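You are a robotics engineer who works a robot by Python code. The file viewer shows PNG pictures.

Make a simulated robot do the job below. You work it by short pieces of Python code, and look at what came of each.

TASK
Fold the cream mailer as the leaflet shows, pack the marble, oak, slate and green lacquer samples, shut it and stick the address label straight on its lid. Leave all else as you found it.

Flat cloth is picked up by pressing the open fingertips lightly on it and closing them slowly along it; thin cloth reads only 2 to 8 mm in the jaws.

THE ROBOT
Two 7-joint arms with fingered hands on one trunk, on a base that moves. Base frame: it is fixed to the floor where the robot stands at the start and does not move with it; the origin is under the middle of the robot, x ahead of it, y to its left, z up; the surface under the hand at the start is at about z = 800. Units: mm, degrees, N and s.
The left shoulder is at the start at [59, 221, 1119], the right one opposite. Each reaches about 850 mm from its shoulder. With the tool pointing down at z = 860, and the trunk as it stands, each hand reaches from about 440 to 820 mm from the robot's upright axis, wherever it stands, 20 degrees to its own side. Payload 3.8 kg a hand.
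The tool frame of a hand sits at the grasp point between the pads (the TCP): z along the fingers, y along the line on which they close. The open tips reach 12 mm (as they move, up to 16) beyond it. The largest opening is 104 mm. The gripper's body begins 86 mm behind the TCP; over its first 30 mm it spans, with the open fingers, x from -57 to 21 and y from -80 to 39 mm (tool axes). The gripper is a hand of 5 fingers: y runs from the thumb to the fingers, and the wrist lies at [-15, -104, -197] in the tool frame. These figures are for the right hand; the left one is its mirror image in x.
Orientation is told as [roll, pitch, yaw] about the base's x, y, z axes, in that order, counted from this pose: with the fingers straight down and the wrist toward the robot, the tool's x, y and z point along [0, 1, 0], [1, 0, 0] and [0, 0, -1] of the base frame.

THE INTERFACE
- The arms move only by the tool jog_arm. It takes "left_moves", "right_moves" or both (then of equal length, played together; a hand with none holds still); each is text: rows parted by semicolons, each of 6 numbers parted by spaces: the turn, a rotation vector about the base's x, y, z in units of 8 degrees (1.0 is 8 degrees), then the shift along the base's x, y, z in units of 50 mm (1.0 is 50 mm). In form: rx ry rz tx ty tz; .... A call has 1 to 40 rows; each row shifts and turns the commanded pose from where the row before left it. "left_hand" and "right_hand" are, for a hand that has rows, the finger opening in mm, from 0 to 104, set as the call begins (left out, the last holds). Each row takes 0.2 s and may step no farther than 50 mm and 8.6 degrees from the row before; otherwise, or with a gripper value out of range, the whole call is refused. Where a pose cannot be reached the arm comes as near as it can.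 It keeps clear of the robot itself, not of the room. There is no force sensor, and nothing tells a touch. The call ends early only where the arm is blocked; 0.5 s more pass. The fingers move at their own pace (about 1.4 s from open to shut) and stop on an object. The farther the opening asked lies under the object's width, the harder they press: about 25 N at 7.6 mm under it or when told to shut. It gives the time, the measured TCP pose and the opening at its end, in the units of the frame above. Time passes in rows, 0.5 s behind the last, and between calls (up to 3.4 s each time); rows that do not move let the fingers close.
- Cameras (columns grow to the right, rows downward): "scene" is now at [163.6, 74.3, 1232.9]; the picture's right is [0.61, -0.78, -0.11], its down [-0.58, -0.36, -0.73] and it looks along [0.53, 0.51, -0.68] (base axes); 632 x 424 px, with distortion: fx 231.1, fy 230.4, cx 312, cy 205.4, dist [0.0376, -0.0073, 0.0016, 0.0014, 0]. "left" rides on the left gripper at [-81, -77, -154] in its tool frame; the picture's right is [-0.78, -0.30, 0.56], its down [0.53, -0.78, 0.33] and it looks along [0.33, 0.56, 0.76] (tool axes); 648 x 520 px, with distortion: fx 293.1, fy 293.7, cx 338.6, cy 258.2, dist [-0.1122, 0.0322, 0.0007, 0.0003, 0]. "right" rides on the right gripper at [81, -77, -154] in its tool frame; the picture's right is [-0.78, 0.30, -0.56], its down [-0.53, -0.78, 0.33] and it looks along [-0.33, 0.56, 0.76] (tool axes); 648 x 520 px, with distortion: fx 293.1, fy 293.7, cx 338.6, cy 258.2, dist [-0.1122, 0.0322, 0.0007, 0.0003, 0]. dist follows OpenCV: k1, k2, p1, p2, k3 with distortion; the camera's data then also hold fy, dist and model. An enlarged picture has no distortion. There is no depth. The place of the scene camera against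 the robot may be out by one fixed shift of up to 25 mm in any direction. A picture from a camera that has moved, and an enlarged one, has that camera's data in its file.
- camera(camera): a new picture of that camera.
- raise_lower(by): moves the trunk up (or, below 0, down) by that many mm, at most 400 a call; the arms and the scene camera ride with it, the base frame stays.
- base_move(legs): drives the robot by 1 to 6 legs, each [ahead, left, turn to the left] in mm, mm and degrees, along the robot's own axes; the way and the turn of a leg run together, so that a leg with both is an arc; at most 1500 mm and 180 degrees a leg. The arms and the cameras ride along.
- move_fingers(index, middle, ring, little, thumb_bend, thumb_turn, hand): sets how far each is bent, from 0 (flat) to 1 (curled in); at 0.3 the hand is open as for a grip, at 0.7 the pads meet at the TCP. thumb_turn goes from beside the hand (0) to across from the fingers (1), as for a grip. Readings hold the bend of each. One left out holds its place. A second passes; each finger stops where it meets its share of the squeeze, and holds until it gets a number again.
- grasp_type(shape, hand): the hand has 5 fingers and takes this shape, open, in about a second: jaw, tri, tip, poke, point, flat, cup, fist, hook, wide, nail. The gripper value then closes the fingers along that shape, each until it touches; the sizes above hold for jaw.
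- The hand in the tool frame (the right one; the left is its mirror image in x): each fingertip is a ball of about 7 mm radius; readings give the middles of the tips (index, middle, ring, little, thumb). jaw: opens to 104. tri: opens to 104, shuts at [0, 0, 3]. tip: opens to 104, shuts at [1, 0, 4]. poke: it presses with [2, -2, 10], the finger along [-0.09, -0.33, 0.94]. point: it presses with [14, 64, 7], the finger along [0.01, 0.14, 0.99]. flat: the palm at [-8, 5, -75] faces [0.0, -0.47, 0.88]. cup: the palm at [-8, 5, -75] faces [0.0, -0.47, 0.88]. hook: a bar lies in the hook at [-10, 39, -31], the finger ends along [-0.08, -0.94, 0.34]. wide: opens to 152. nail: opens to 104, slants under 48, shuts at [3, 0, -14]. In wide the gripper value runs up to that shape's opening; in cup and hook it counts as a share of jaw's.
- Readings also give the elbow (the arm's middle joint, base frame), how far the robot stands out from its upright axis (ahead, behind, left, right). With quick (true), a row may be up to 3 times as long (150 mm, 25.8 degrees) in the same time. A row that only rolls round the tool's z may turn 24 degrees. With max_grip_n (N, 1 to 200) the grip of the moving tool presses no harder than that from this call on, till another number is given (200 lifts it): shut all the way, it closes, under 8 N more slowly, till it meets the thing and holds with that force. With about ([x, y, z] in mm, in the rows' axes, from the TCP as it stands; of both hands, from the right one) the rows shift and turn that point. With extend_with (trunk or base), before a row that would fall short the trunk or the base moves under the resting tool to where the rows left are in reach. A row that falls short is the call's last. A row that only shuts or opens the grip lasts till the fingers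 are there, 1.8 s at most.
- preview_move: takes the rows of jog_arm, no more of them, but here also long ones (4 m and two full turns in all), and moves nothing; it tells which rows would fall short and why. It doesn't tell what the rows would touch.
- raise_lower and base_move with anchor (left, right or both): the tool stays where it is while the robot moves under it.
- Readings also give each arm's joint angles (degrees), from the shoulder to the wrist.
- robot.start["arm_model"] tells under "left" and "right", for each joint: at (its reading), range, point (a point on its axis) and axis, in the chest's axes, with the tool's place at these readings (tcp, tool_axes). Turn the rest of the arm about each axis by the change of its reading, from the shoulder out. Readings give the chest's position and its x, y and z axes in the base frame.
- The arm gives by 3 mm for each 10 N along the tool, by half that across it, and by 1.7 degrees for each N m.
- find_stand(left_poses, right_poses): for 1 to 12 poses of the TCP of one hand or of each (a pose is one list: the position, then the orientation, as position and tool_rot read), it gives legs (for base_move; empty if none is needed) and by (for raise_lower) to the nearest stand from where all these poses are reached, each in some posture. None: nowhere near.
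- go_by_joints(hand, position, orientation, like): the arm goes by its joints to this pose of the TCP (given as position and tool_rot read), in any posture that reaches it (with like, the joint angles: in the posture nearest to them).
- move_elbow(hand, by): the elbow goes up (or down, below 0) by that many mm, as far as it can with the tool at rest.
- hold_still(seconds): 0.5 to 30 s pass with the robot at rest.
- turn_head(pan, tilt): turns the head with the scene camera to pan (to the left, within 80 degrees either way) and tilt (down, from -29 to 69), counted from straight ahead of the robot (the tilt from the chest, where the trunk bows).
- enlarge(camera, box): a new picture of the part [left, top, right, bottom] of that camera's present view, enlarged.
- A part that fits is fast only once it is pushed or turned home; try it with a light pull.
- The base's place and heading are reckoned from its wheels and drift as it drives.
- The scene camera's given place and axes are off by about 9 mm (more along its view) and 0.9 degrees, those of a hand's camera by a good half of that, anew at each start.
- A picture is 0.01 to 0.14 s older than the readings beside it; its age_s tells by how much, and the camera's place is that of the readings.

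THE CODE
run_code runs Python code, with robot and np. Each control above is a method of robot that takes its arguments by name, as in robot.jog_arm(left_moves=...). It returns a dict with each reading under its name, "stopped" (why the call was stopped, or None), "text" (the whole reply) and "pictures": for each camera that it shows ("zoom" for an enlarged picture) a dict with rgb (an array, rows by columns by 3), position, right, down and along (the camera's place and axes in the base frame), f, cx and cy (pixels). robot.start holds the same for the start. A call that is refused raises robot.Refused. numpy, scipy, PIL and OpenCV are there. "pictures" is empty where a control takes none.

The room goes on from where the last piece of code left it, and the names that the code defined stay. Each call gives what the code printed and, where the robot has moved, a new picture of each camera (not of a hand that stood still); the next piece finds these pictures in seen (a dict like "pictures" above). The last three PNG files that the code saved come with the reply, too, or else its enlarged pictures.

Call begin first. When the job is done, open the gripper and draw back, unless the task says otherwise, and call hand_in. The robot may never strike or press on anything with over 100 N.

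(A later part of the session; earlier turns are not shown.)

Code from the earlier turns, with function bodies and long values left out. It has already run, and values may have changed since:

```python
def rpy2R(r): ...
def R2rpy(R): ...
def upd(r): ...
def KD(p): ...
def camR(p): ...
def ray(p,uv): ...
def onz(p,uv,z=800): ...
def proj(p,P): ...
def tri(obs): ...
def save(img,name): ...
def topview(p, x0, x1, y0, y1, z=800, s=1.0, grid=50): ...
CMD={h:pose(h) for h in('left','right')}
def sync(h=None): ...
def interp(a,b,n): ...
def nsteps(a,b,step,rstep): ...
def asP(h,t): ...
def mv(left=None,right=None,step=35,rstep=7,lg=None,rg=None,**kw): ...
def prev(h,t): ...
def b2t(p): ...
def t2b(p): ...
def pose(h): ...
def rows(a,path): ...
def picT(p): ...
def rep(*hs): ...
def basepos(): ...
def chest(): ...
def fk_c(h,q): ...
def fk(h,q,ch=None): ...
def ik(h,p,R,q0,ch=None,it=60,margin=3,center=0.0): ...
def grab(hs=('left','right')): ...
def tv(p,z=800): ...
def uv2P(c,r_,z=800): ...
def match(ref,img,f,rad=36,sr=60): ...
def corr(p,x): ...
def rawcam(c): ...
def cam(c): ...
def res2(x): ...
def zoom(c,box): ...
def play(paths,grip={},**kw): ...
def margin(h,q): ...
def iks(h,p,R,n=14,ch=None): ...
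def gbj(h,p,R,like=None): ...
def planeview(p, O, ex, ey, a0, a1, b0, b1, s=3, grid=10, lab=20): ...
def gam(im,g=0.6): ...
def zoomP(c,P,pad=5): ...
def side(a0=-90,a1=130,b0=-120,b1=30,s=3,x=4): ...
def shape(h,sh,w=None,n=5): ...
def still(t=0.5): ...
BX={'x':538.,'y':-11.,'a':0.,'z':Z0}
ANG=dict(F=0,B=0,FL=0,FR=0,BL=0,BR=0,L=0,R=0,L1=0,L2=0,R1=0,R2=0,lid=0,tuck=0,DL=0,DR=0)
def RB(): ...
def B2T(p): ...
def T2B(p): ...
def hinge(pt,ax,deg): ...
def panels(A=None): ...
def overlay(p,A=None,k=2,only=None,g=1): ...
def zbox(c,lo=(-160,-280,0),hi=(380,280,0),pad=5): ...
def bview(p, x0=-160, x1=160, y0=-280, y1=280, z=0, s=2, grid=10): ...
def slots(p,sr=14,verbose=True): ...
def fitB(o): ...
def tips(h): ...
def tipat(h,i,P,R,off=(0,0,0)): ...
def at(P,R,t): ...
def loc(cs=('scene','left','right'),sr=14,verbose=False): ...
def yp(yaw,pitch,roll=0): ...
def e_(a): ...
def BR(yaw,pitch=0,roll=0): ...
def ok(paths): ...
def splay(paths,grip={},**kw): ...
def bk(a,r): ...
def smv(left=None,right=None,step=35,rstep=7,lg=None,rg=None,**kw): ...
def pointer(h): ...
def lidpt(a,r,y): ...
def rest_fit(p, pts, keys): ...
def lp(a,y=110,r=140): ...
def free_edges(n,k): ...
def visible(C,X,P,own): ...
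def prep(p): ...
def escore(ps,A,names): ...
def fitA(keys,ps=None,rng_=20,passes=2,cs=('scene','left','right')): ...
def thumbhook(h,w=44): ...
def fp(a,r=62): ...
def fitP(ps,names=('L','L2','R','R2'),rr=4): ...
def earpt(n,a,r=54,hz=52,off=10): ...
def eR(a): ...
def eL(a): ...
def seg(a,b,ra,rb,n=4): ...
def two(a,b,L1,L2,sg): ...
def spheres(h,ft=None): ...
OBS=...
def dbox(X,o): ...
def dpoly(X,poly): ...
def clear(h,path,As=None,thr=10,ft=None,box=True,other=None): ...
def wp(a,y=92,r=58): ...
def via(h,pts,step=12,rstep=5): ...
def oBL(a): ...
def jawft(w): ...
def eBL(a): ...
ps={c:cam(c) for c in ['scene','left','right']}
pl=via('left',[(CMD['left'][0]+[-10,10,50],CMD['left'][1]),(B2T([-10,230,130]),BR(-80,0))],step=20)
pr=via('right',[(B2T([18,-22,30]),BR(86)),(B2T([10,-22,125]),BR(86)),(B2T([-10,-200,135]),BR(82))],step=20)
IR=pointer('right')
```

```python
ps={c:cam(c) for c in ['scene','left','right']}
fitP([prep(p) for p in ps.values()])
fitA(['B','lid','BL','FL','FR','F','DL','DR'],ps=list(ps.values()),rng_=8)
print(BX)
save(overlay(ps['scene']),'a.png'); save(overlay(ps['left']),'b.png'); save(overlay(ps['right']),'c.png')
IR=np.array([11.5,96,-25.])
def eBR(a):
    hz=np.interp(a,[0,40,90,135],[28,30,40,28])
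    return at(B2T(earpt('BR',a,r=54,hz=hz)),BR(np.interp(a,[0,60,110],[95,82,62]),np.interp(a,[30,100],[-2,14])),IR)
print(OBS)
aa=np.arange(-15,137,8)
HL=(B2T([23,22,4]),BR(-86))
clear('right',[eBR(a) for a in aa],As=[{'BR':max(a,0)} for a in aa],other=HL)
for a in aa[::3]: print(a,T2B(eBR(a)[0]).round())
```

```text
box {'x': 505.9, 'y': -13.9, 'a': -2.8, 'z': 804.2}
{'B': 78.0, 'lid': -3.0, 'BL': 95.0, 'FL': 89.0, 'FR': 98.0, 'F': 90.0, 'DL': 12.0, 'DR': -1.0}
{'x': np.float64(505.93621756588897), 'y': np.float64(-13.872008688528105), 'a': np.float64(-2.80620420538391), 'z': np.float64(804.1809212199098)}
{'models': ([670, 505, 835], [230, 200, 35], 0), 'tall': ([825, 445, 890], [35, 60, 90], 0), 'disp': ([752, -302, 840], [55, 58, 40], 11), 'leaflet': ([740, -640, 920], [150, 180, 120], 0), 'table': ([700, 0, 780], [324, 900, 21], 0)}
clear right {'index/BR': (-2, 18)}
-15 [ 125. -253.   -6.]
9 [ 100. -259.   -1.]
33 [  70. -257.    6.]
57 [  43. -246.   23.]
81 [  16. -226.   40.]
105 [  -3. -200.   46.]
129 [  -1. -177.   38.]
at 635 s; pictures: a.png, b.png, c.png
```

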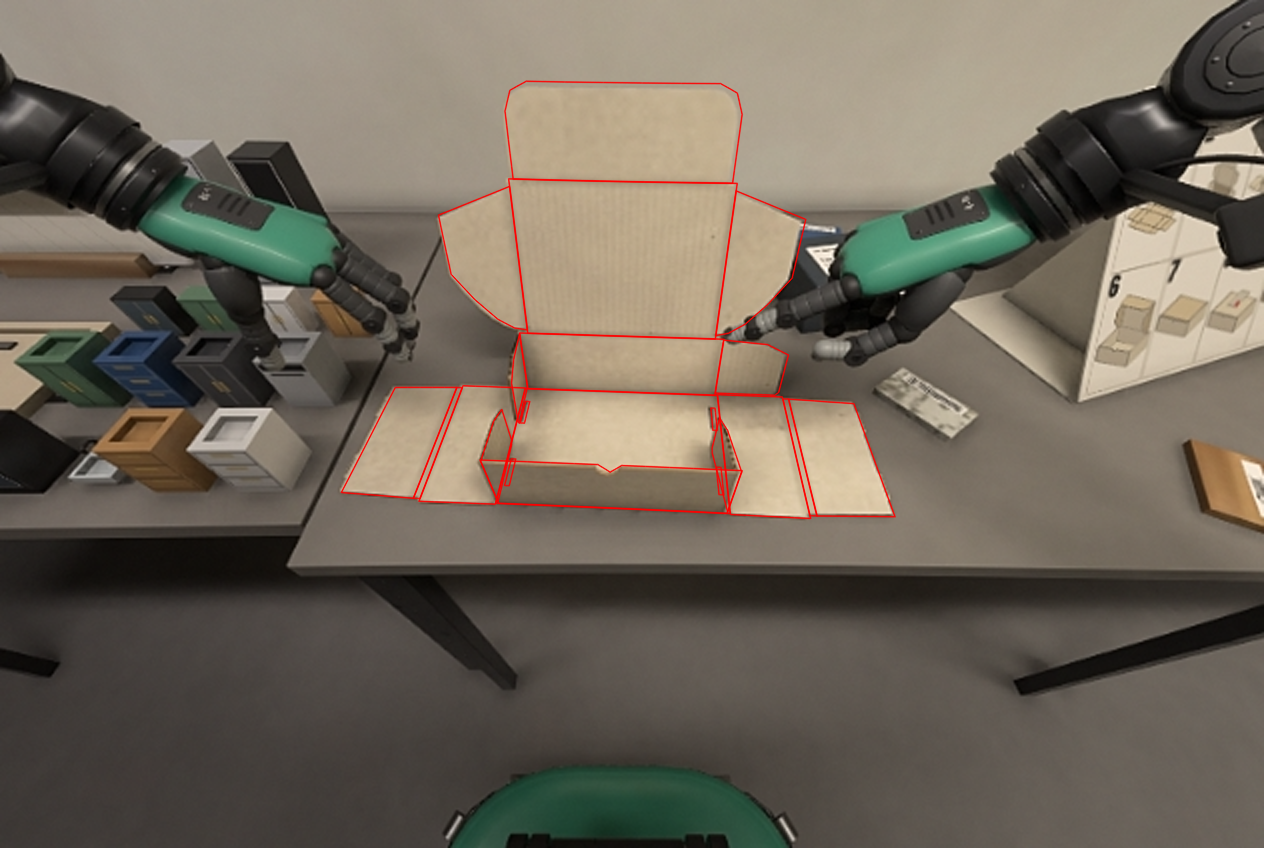

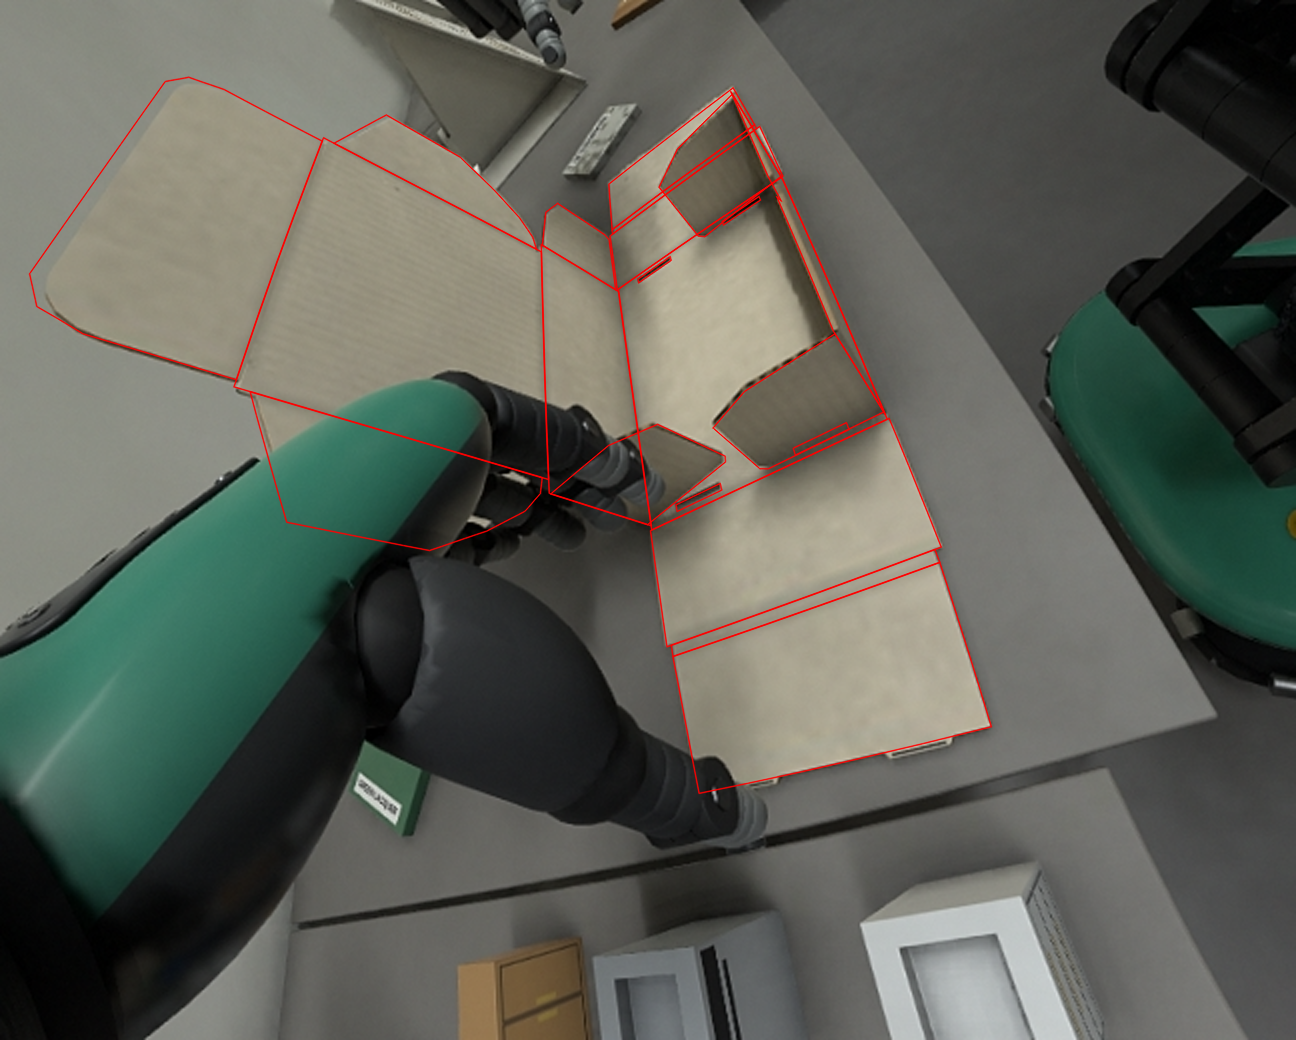

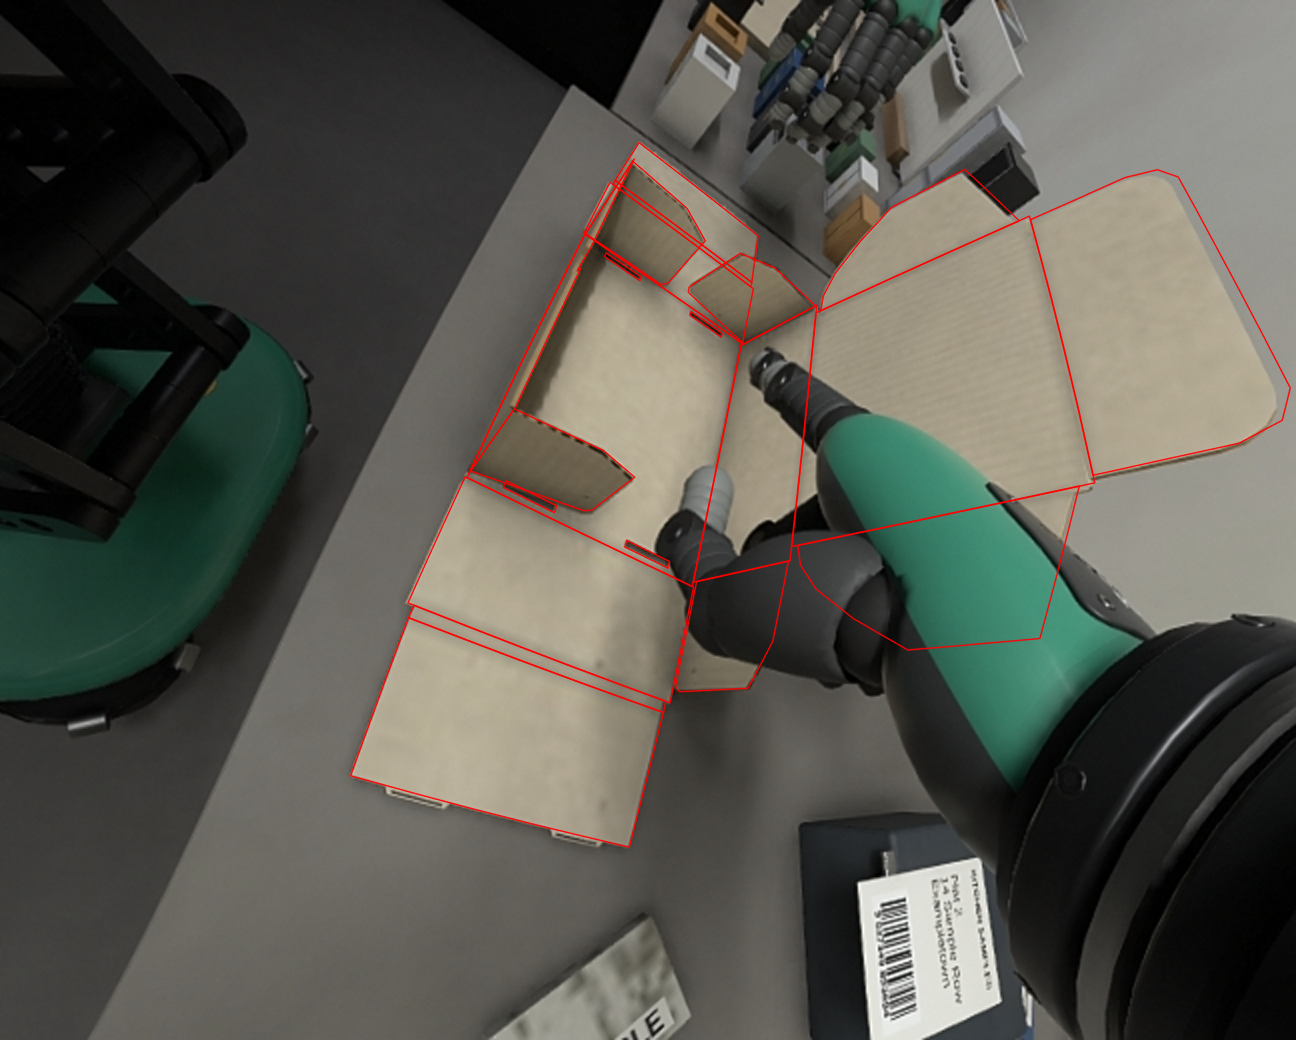

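```python
p=ps['right']
for uv in [(858,882),(981,859),(1000,1002)]: print([onz(p,np.array(uv)/2-0.25,z).round() for z in (870,878)])
print(onz(p,np.array((799,823))/2,802).round())
z=zoomP('right',[(660,-240,800),(830,-220,880),(830,-380,880),(660,-380,800)]);save(gam(z['rgb'],0.6),'a.png')
OBS['label']=([725,-306,876],[60,42,4],11)
ANG['B']=80
aa=np.arange(-8,137,8)
st=eBR(-8)
pr=via('right',[(B2T([40,-275,110]),BR(92)),(B2T([60,-285,20]),BR(95,-2)),(st[0]+[-20,-25,4],st[1]),(st[0]+[0,-25,0],st[1]),st],step=15)
clear('right',pr,other=HL,thr=25)
clear('right',[eBR(a) for a in aa],As=[{'BR':max(a,0)} for a in aa],other=HL,thr=25)
print(ok({'right':pr+[eBR(a) for a in aa][:5]}),len(pr))
```

```text
[array([[ 662., -282.,  870.]]), array([[ 653., -282.,  878.]])]
[array([[ 777., -262.,  870.]]), array([[ 764., -262.,  878.]])]
[array([[ 790., -337.,  870.]]), array([[ 776., -335.,  878.]])]
[[ 685. -255.  802.]]
clear right {'index/BR': (-5, 16), 'little/label': (-3, 18), 'body/label': (-3, 19), 'wrist/leaflet': (1, 14), 'ring/label': (12, 18), 'thumb/table': (16, 20), 'thumb/R2': (19, 16), 'index/R': (21, 16), 'middle/table': (21, 18), 'ring/table': (21, 18), 'index/R1': (22, 16), 'index/table': (22, 18), 'index/R2': (23, 16), 'body/disp': (23, 20), 'little/disp': (25, 20)}
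clear right {'index/BR': (-2, 18), 'body/label': (4, 0), 'little/label': (4, 0), 'thumb/table': (16, 0), 'thumb/R2': (16, 3), 'ring/label': (18, 0), 'middle/table': (21, 0), 'ring/table': (21, 0), 'index/R': (21, 2), 'thumb/FR': (21, 18), 'index/table': (22, 0), 'body/disp': (23, 0), 'wrist/leaflet': (24, 3), 'index/FR': (24, 15), 'little/disp': (25, 0)}
None 21
at 635 s; pictures: scene, a.png
```

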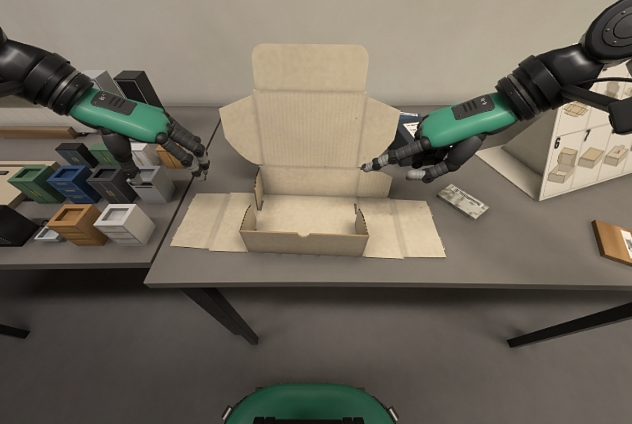

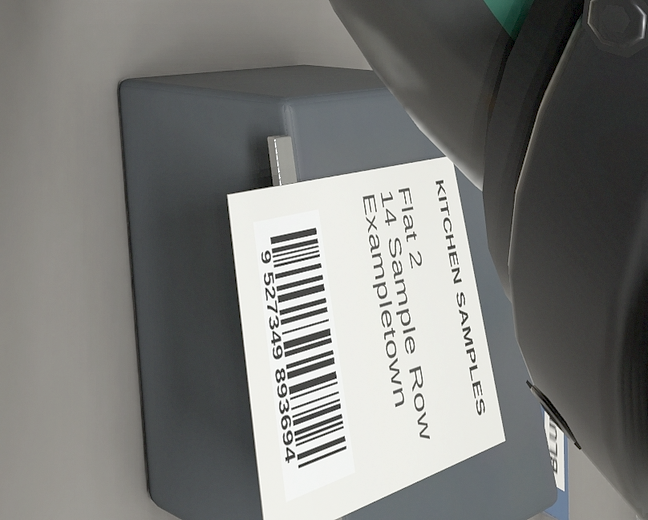

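```python
OBS['label']=([721,-309,876],[60,40,5],10)
def eBR(a):
    hz=np.interp(a,[0,40,90,135],[28,30,40,28])
    return at(B2T(earpt('BR',a,r=54,hz=hz)),BR(np.interp(a,[0,60,110],[88,80,62]),np.interp(a,[30,100],[-2,14]),np.interp(a,[0,60],[-22,0])),IR)
st=eBR(-8)
pr=via('right',[(B2T([40,-275,110]),BR(88,-2,-10)),(st[0]+[-40,-32,20],st[1]),(st[0]+[-20,-32,2],st[1]),(st[0]+[0,-32,0],st[1]),st],step=15)
clear('right',pr,other=HL,thr=25)
clear('right',[eBR(a) for a in aa],As=[{'BR':max(a,0)} for a in aa],other=HL,thr=25)
print(ok({'right':pr+[eBR(a) for a in aa][:15]}),len(pr))
pl=via('left',[(B2T([15,22,125]),BR(-86)),(B2T([23,22,20]),BR(-86))],step=20)
clear('left',pl,other=pr[3]);print(ok({'left':pl}))
```

```text
clear right {'index/BR': (-6, 20), 'thumb/R2': (14, 15), 'thumb/table': (14, 20), 'index/R': (19, 15), 'index/R1': (19, 15), 'little/label': (19, 17), 'index/R2': (20, 15), 'wrist/leaflet': (21, 17), 'index/table': (22, 20)}
clear right {'index/BR': (-9, 2), 'thumb/R2': (13, 2), 'thumb/table': (14, 0), 'little/label': (21, 0), 'index/R': (21, 2), 'thumb/FR': (21, 18), 'index/table': (22, 0), 'index/FR': (24, 15)}
None 21
clear left {'little/B': (4, 16), 'index/base': (7, 16), 'middle/base': (7, 16), 'thumb/base': (7, 16), 'little/lid': (9, 16)}
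None
at 635 s; pictures: scene
```

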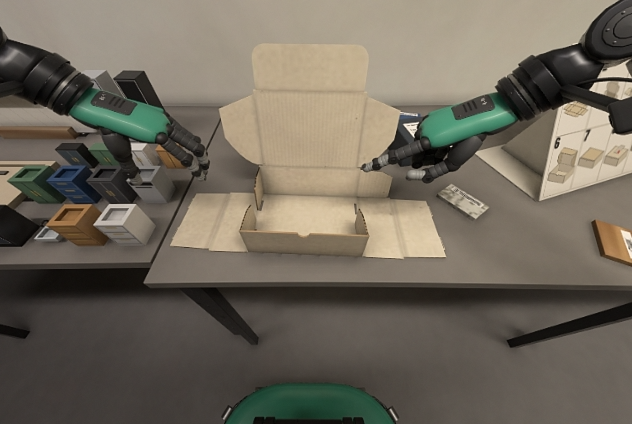

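```python
splay({'right':pr[:8]})
splay({'left':pl});splay({'left':via('left',[HL],step=4)});still(0.5)
splay({'right':pr[8:]});still(0.5);rep()
ps={c:cam(c) for c in ['scene','left','right']}
save(overlay(ps['scene']),'a.png'); save(overlay(ps['left']),'b.png'); save(overlay(ps['right']),'c.png')
```

```text
right [ 537.3 -291.5  899.5] [-11.8  -1.9  85.4] err [-0.2  1.7 -2.2] [-0.1 -0.1  0.2] w 50.5 q [ 48  64 -29  99 102 -77 -68]
left [527.2   7.3 826.3] [  0.2  -0.3 -89. ] err [-2.8  0.3  2.1] [-0.3 -0.2 -0.2] w 91.5 q [ 61  31 -54  92  81 -74 -42]
left [529.    7.6 814. ] [  0.5  -0.8 -89. ] err [-0.9  0.6  5.8] [-0.8 -0.5 -0.2] w 91.2 q [ 60  30 -54  92  81 -73 -44]
right [ 606.9 -275.1  806.7] [-22.1  -1.9  85.5] err [-1.   2.1  0.2] [-0.1 -0.1  0.3] w 50.5 q [ 46  52 -35  87  92 -63 -81]
left [528.3   7.  814.4] [  0.3  -0.5 -88.9] err [-1.7  0.   6.2] [-0.5 -0.3 -0.1] w 87.9 q [ 60  30 -54  92  81 -73 -44]
right [ 606.9 -275.3  806.7] [-22.1  -1.9  85.5] err [-1.   1.8  0.2] [-0.1 -0.1  0.3] w 51.8 q [ 46  52 -35  87  92 -63 -81]
at 647 s; pictures: scene, right, left, a.png, b.png, c.png
```

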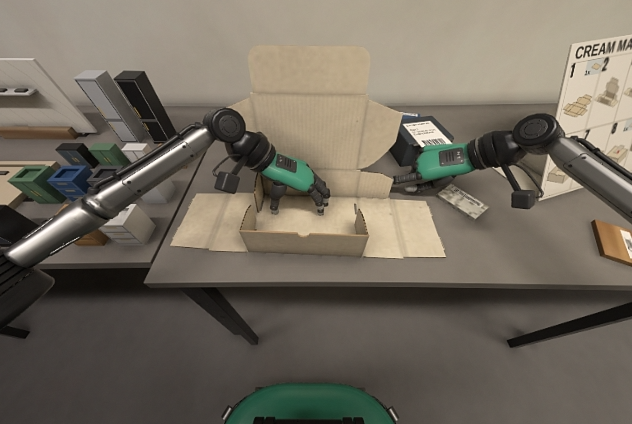

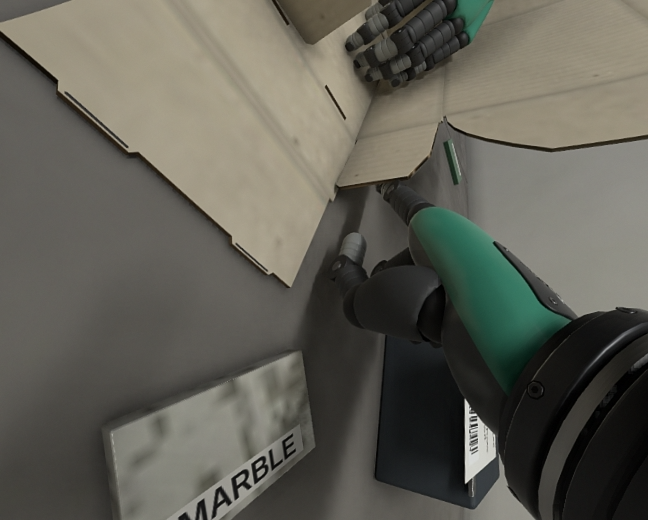

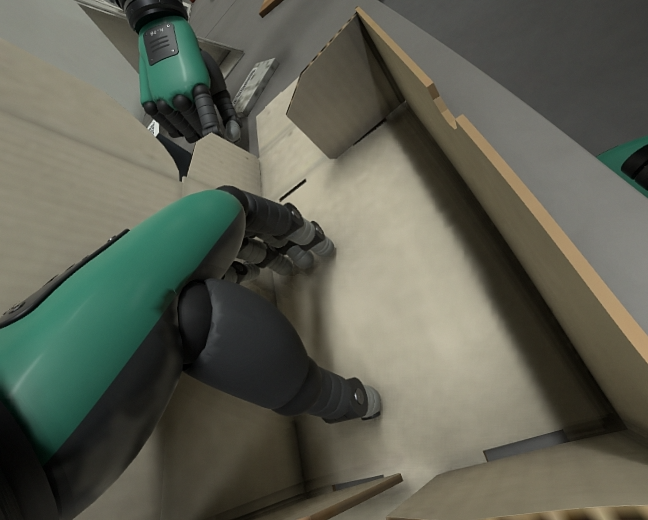

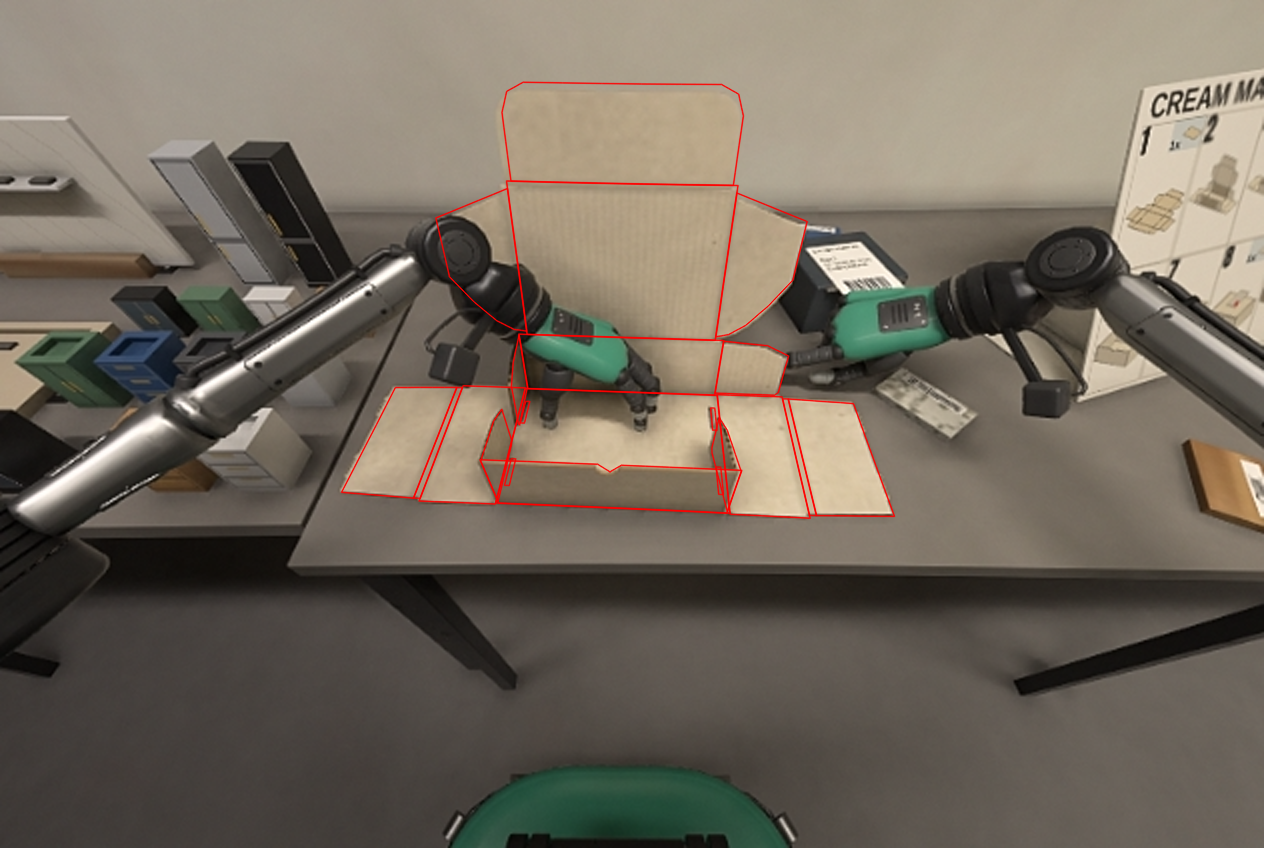

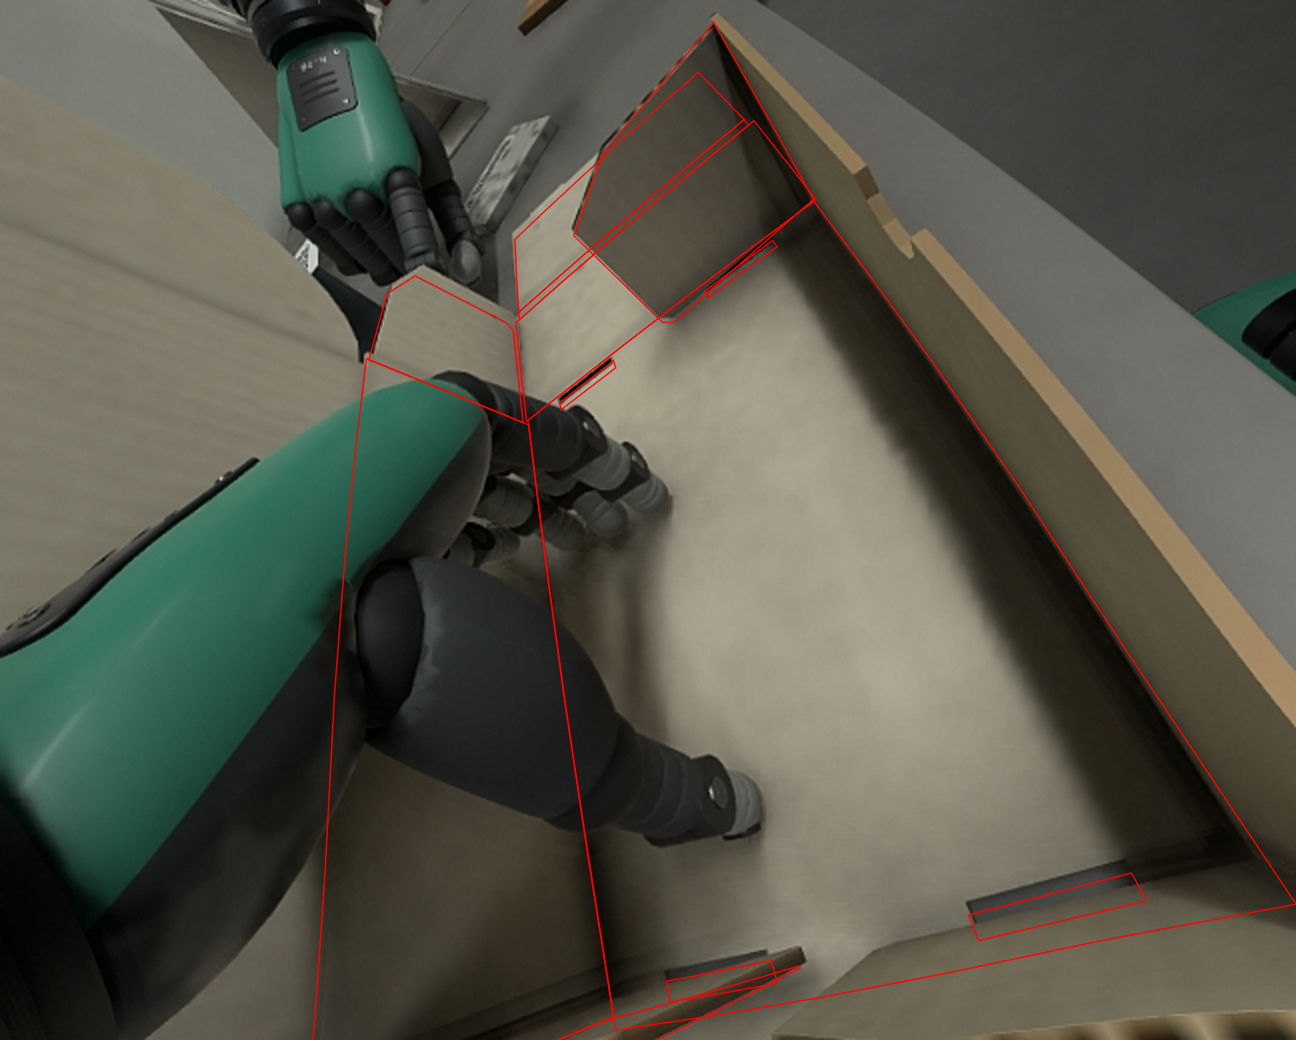

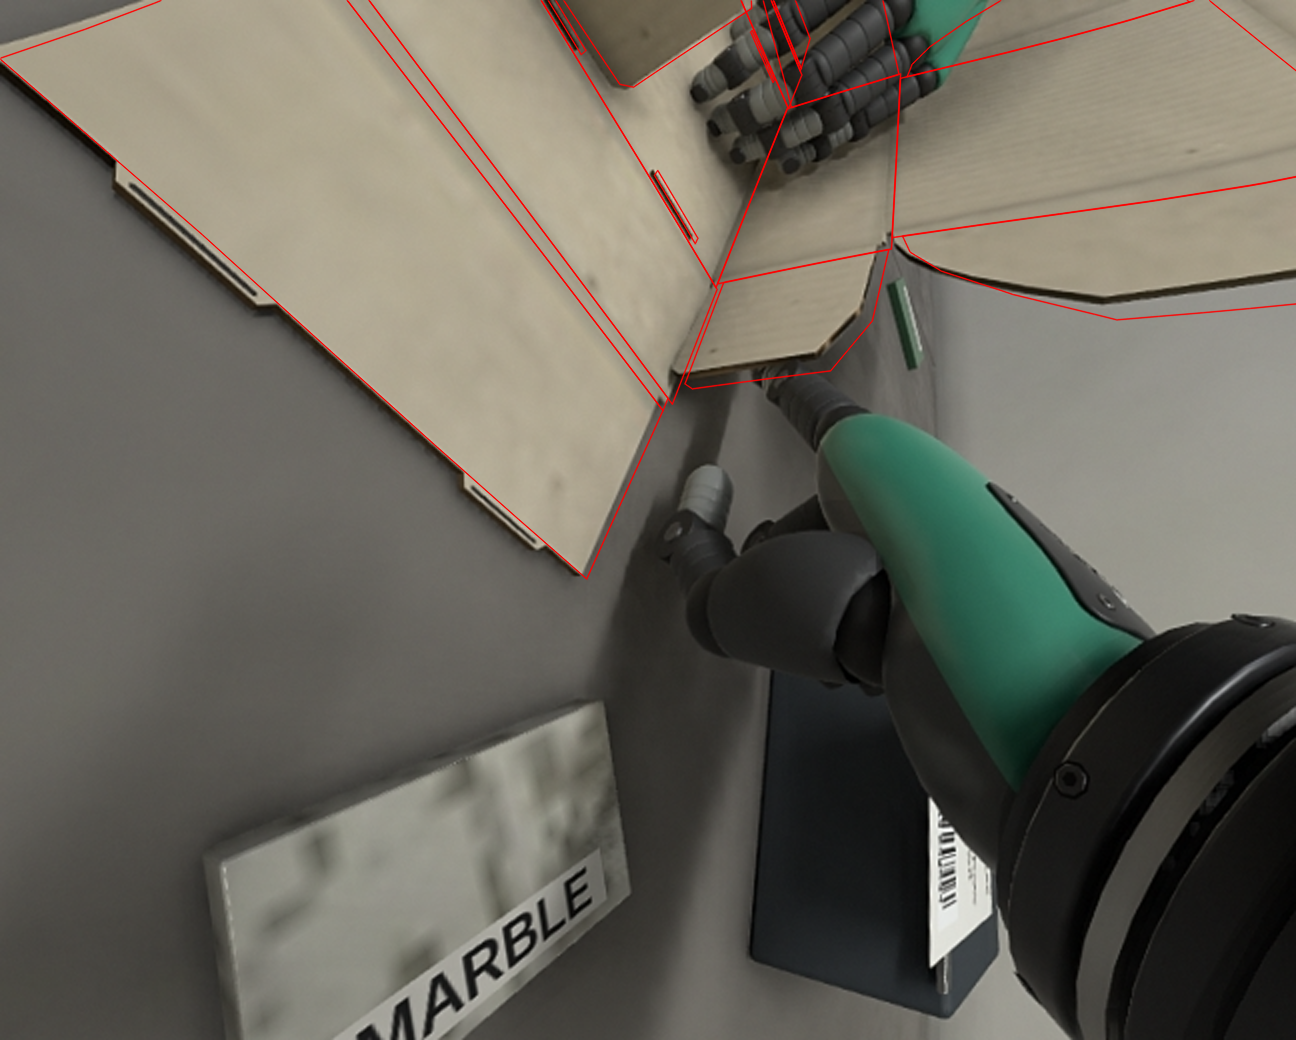

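```python
ANG['B']=85
splay({'right':[eBR(a) for a in np.arange(-4,80,4)]});still(0.5);rep()
ps={c:cam(c) for c in ['scene','left','right']}
ANG['BR']=70;ANG['lid']=0
fitA(['BR','B','BR'],ps=list(ps.values()),rng_=14)
save(overlay(ps['scene']),'a.png'); save(overlay(ps['left']),'b.png'); save(overlay(ps['right']),'c.png')
```

```text
right [ 507.6 -243.2  835. ] [-0.1  8.3 71.5] err [-0.8  1.8 -0.1] [ 0.2 -0.2  0.1] w 49.5 q [ 49  58 -40 105  85 -77 -39]
left [528.4   7.1 814.1] [  0.4  -0.6 -88.9] err [-1.5  0.1  5.9] [-0.6 -0.4 -0.1] w 88.8 q [ 60  30 -54  92  81 -73 -44]
right [ 507.6 -243.4  834.7] [-0.1  8.3 71.6] err [-0.7  1.7 -0.4] [ 0.2 -0.2  0.2] w 49.7 q [ 49  58 -40 105  85 -77 -39]
{'BR': 77.0, 'B': 89.0}
at 653 s; pictures: scene, right, a.png, b.png, c.png
```

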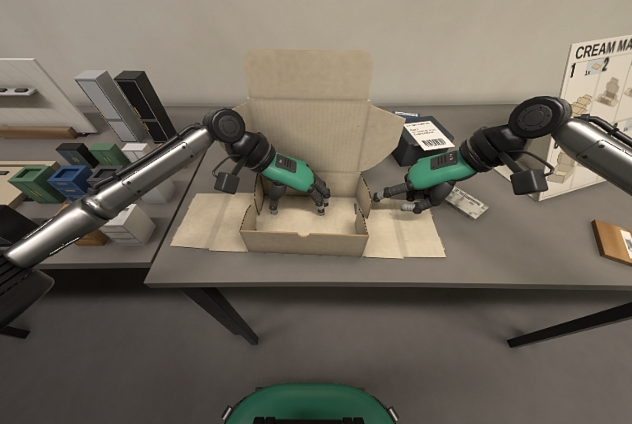

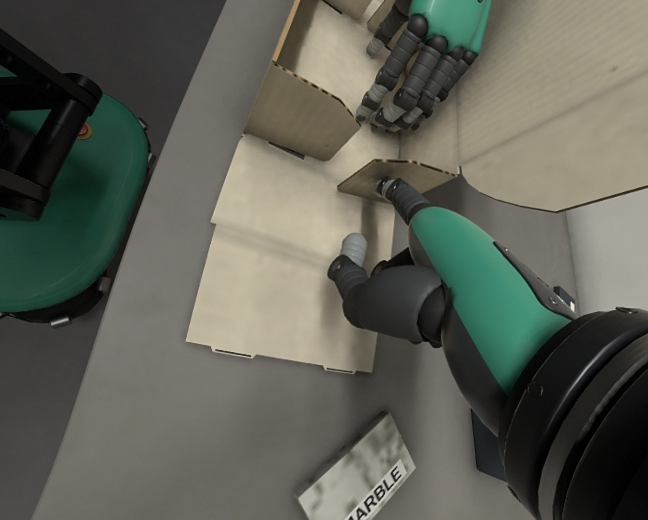

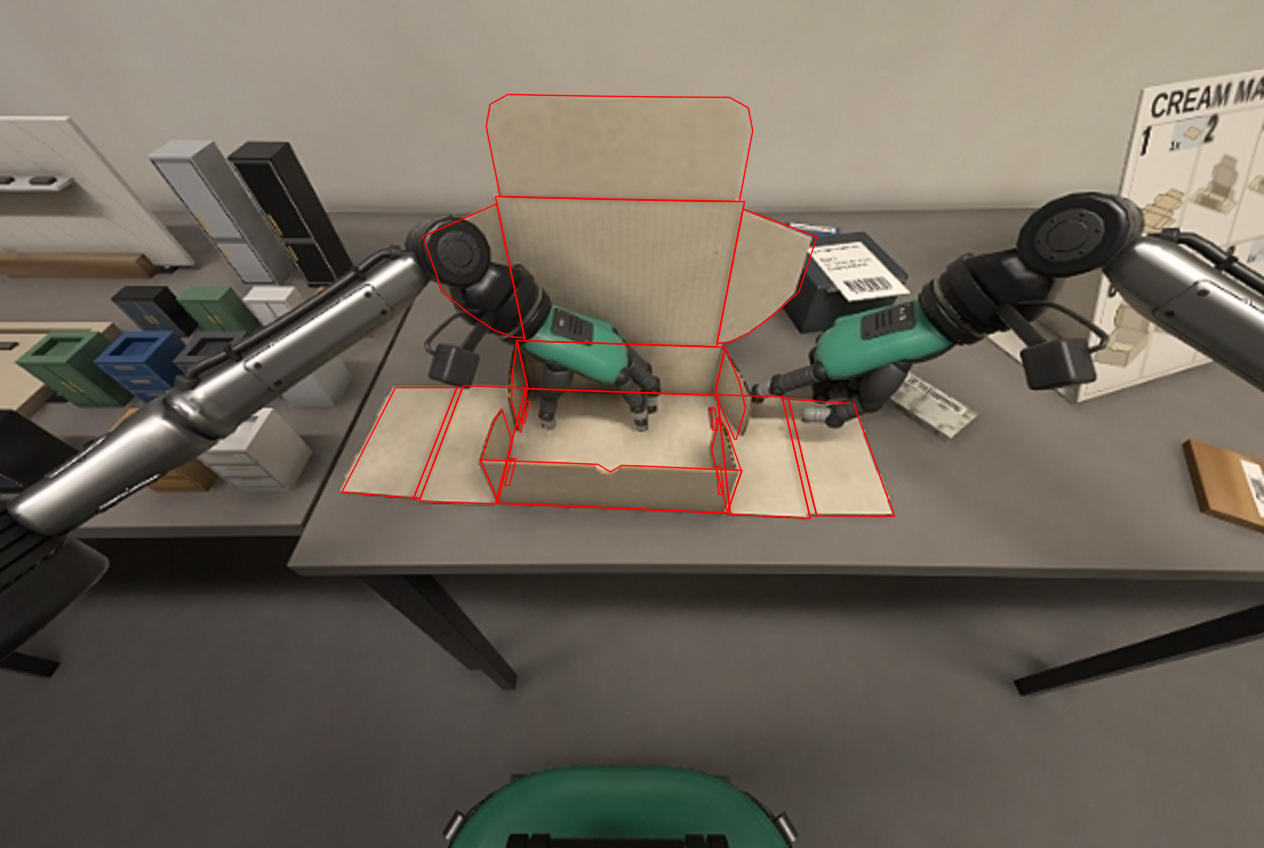

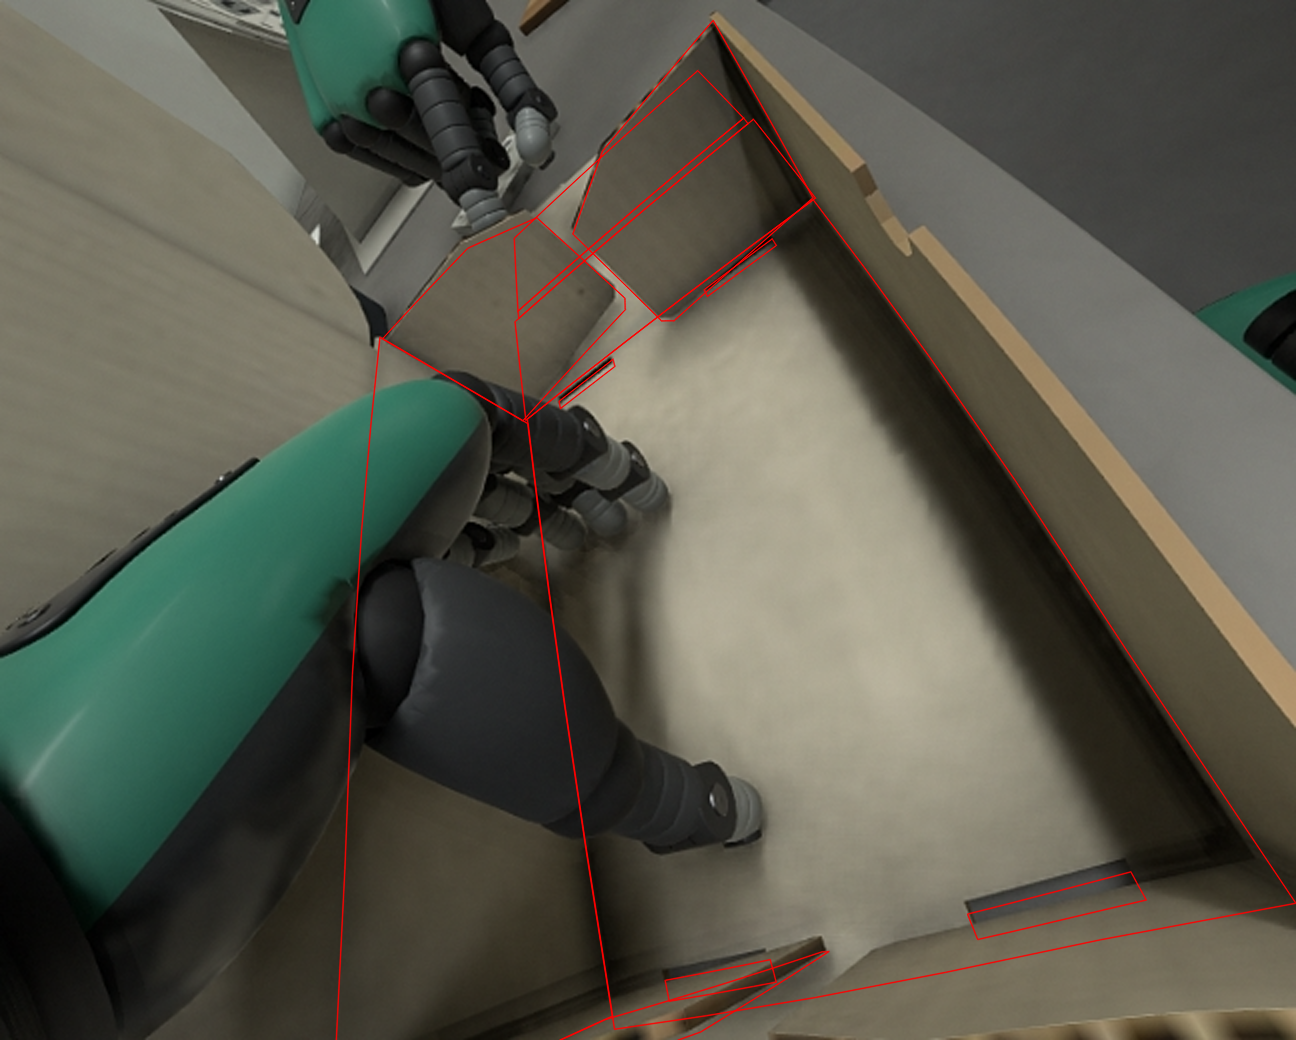

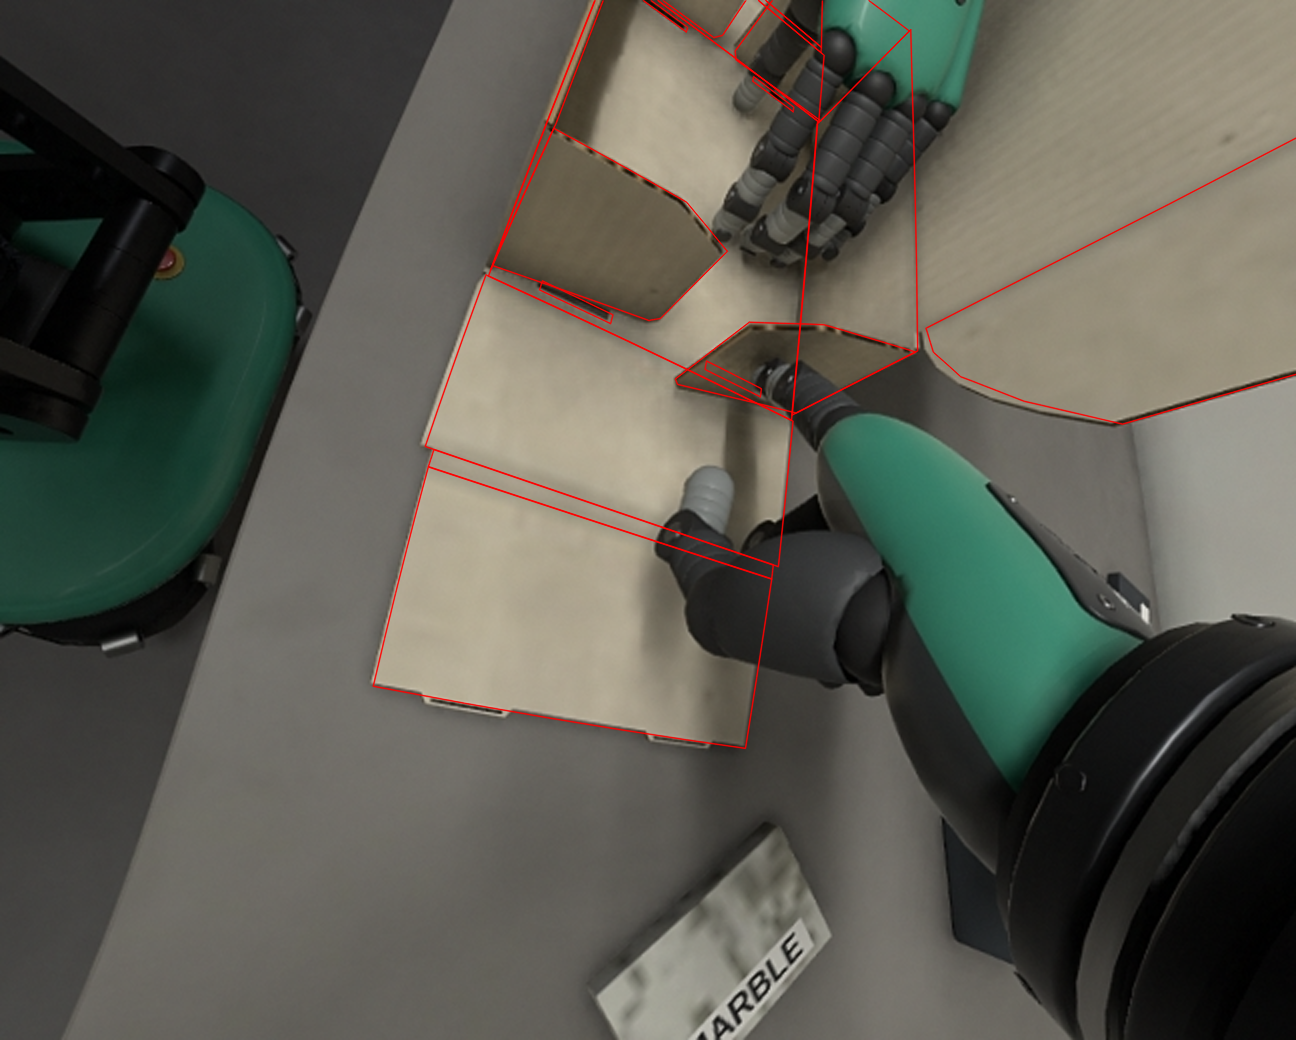

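```python
ANG['B']=87
def eBR(a):
    hz=np.interp(a,[0,40,80,135],[28,30,38,24])
    return at(B2T(earpt('BR',a,r=55,hz=hz)),BR(np.interp(a,[0,60,110],[88,80,62]),np.interp(a,[30,100],[-2,14]),np.interp(a,[0,60],[-22,0])),IR)
aa=np.arange(80,133,3.5)
clear('right',[eBR(a) for a in aa],As=[{'BR':a} for a in aa],thr=15)
splay({'right':[eBR(a) for a in aa]});still(0.5);rep()
ps={c:cam(c) for c in ['scene','left','right']}
ANG['BR']=128;ANG['lid']=0
fitA(['BR','B','BR'],ps=list(ps.values()),rng_=14)
save(overlay(ps['left']),'b.png'); save(overlay(ps['right']),'c.png')
```

```text
clear right {'index/BR': (3, 15)}
right [ 490.1 -185.1  829.4] [-0.1 14.1 59.5] err [-1.   1.5 -0.8] [-0.1 -0.   0.3] w 46.2 q [ 53  52 -47 112  71 -80 -13]
left [528.4   6.8 814.1] [  0.6  -0.7 -89. ] err [-1.6 -0.2  5.9] [-0.7 -0.6 -0.2] w 89.0 q [ 60  30 -54  92  81 -73 -44]
right [ 490.2 -185.3  829.3] [-0.1 14.1 59.5] err [-0.9  1.3 -0.9] [-0.1 -0.   0.3] w 53.8 q [ 53  52 -47 112  71 -80 -13]
{'BR': 135.0, 'B': 80.0}
at 658 s; pictures: scene, right, b.png, c.png
```

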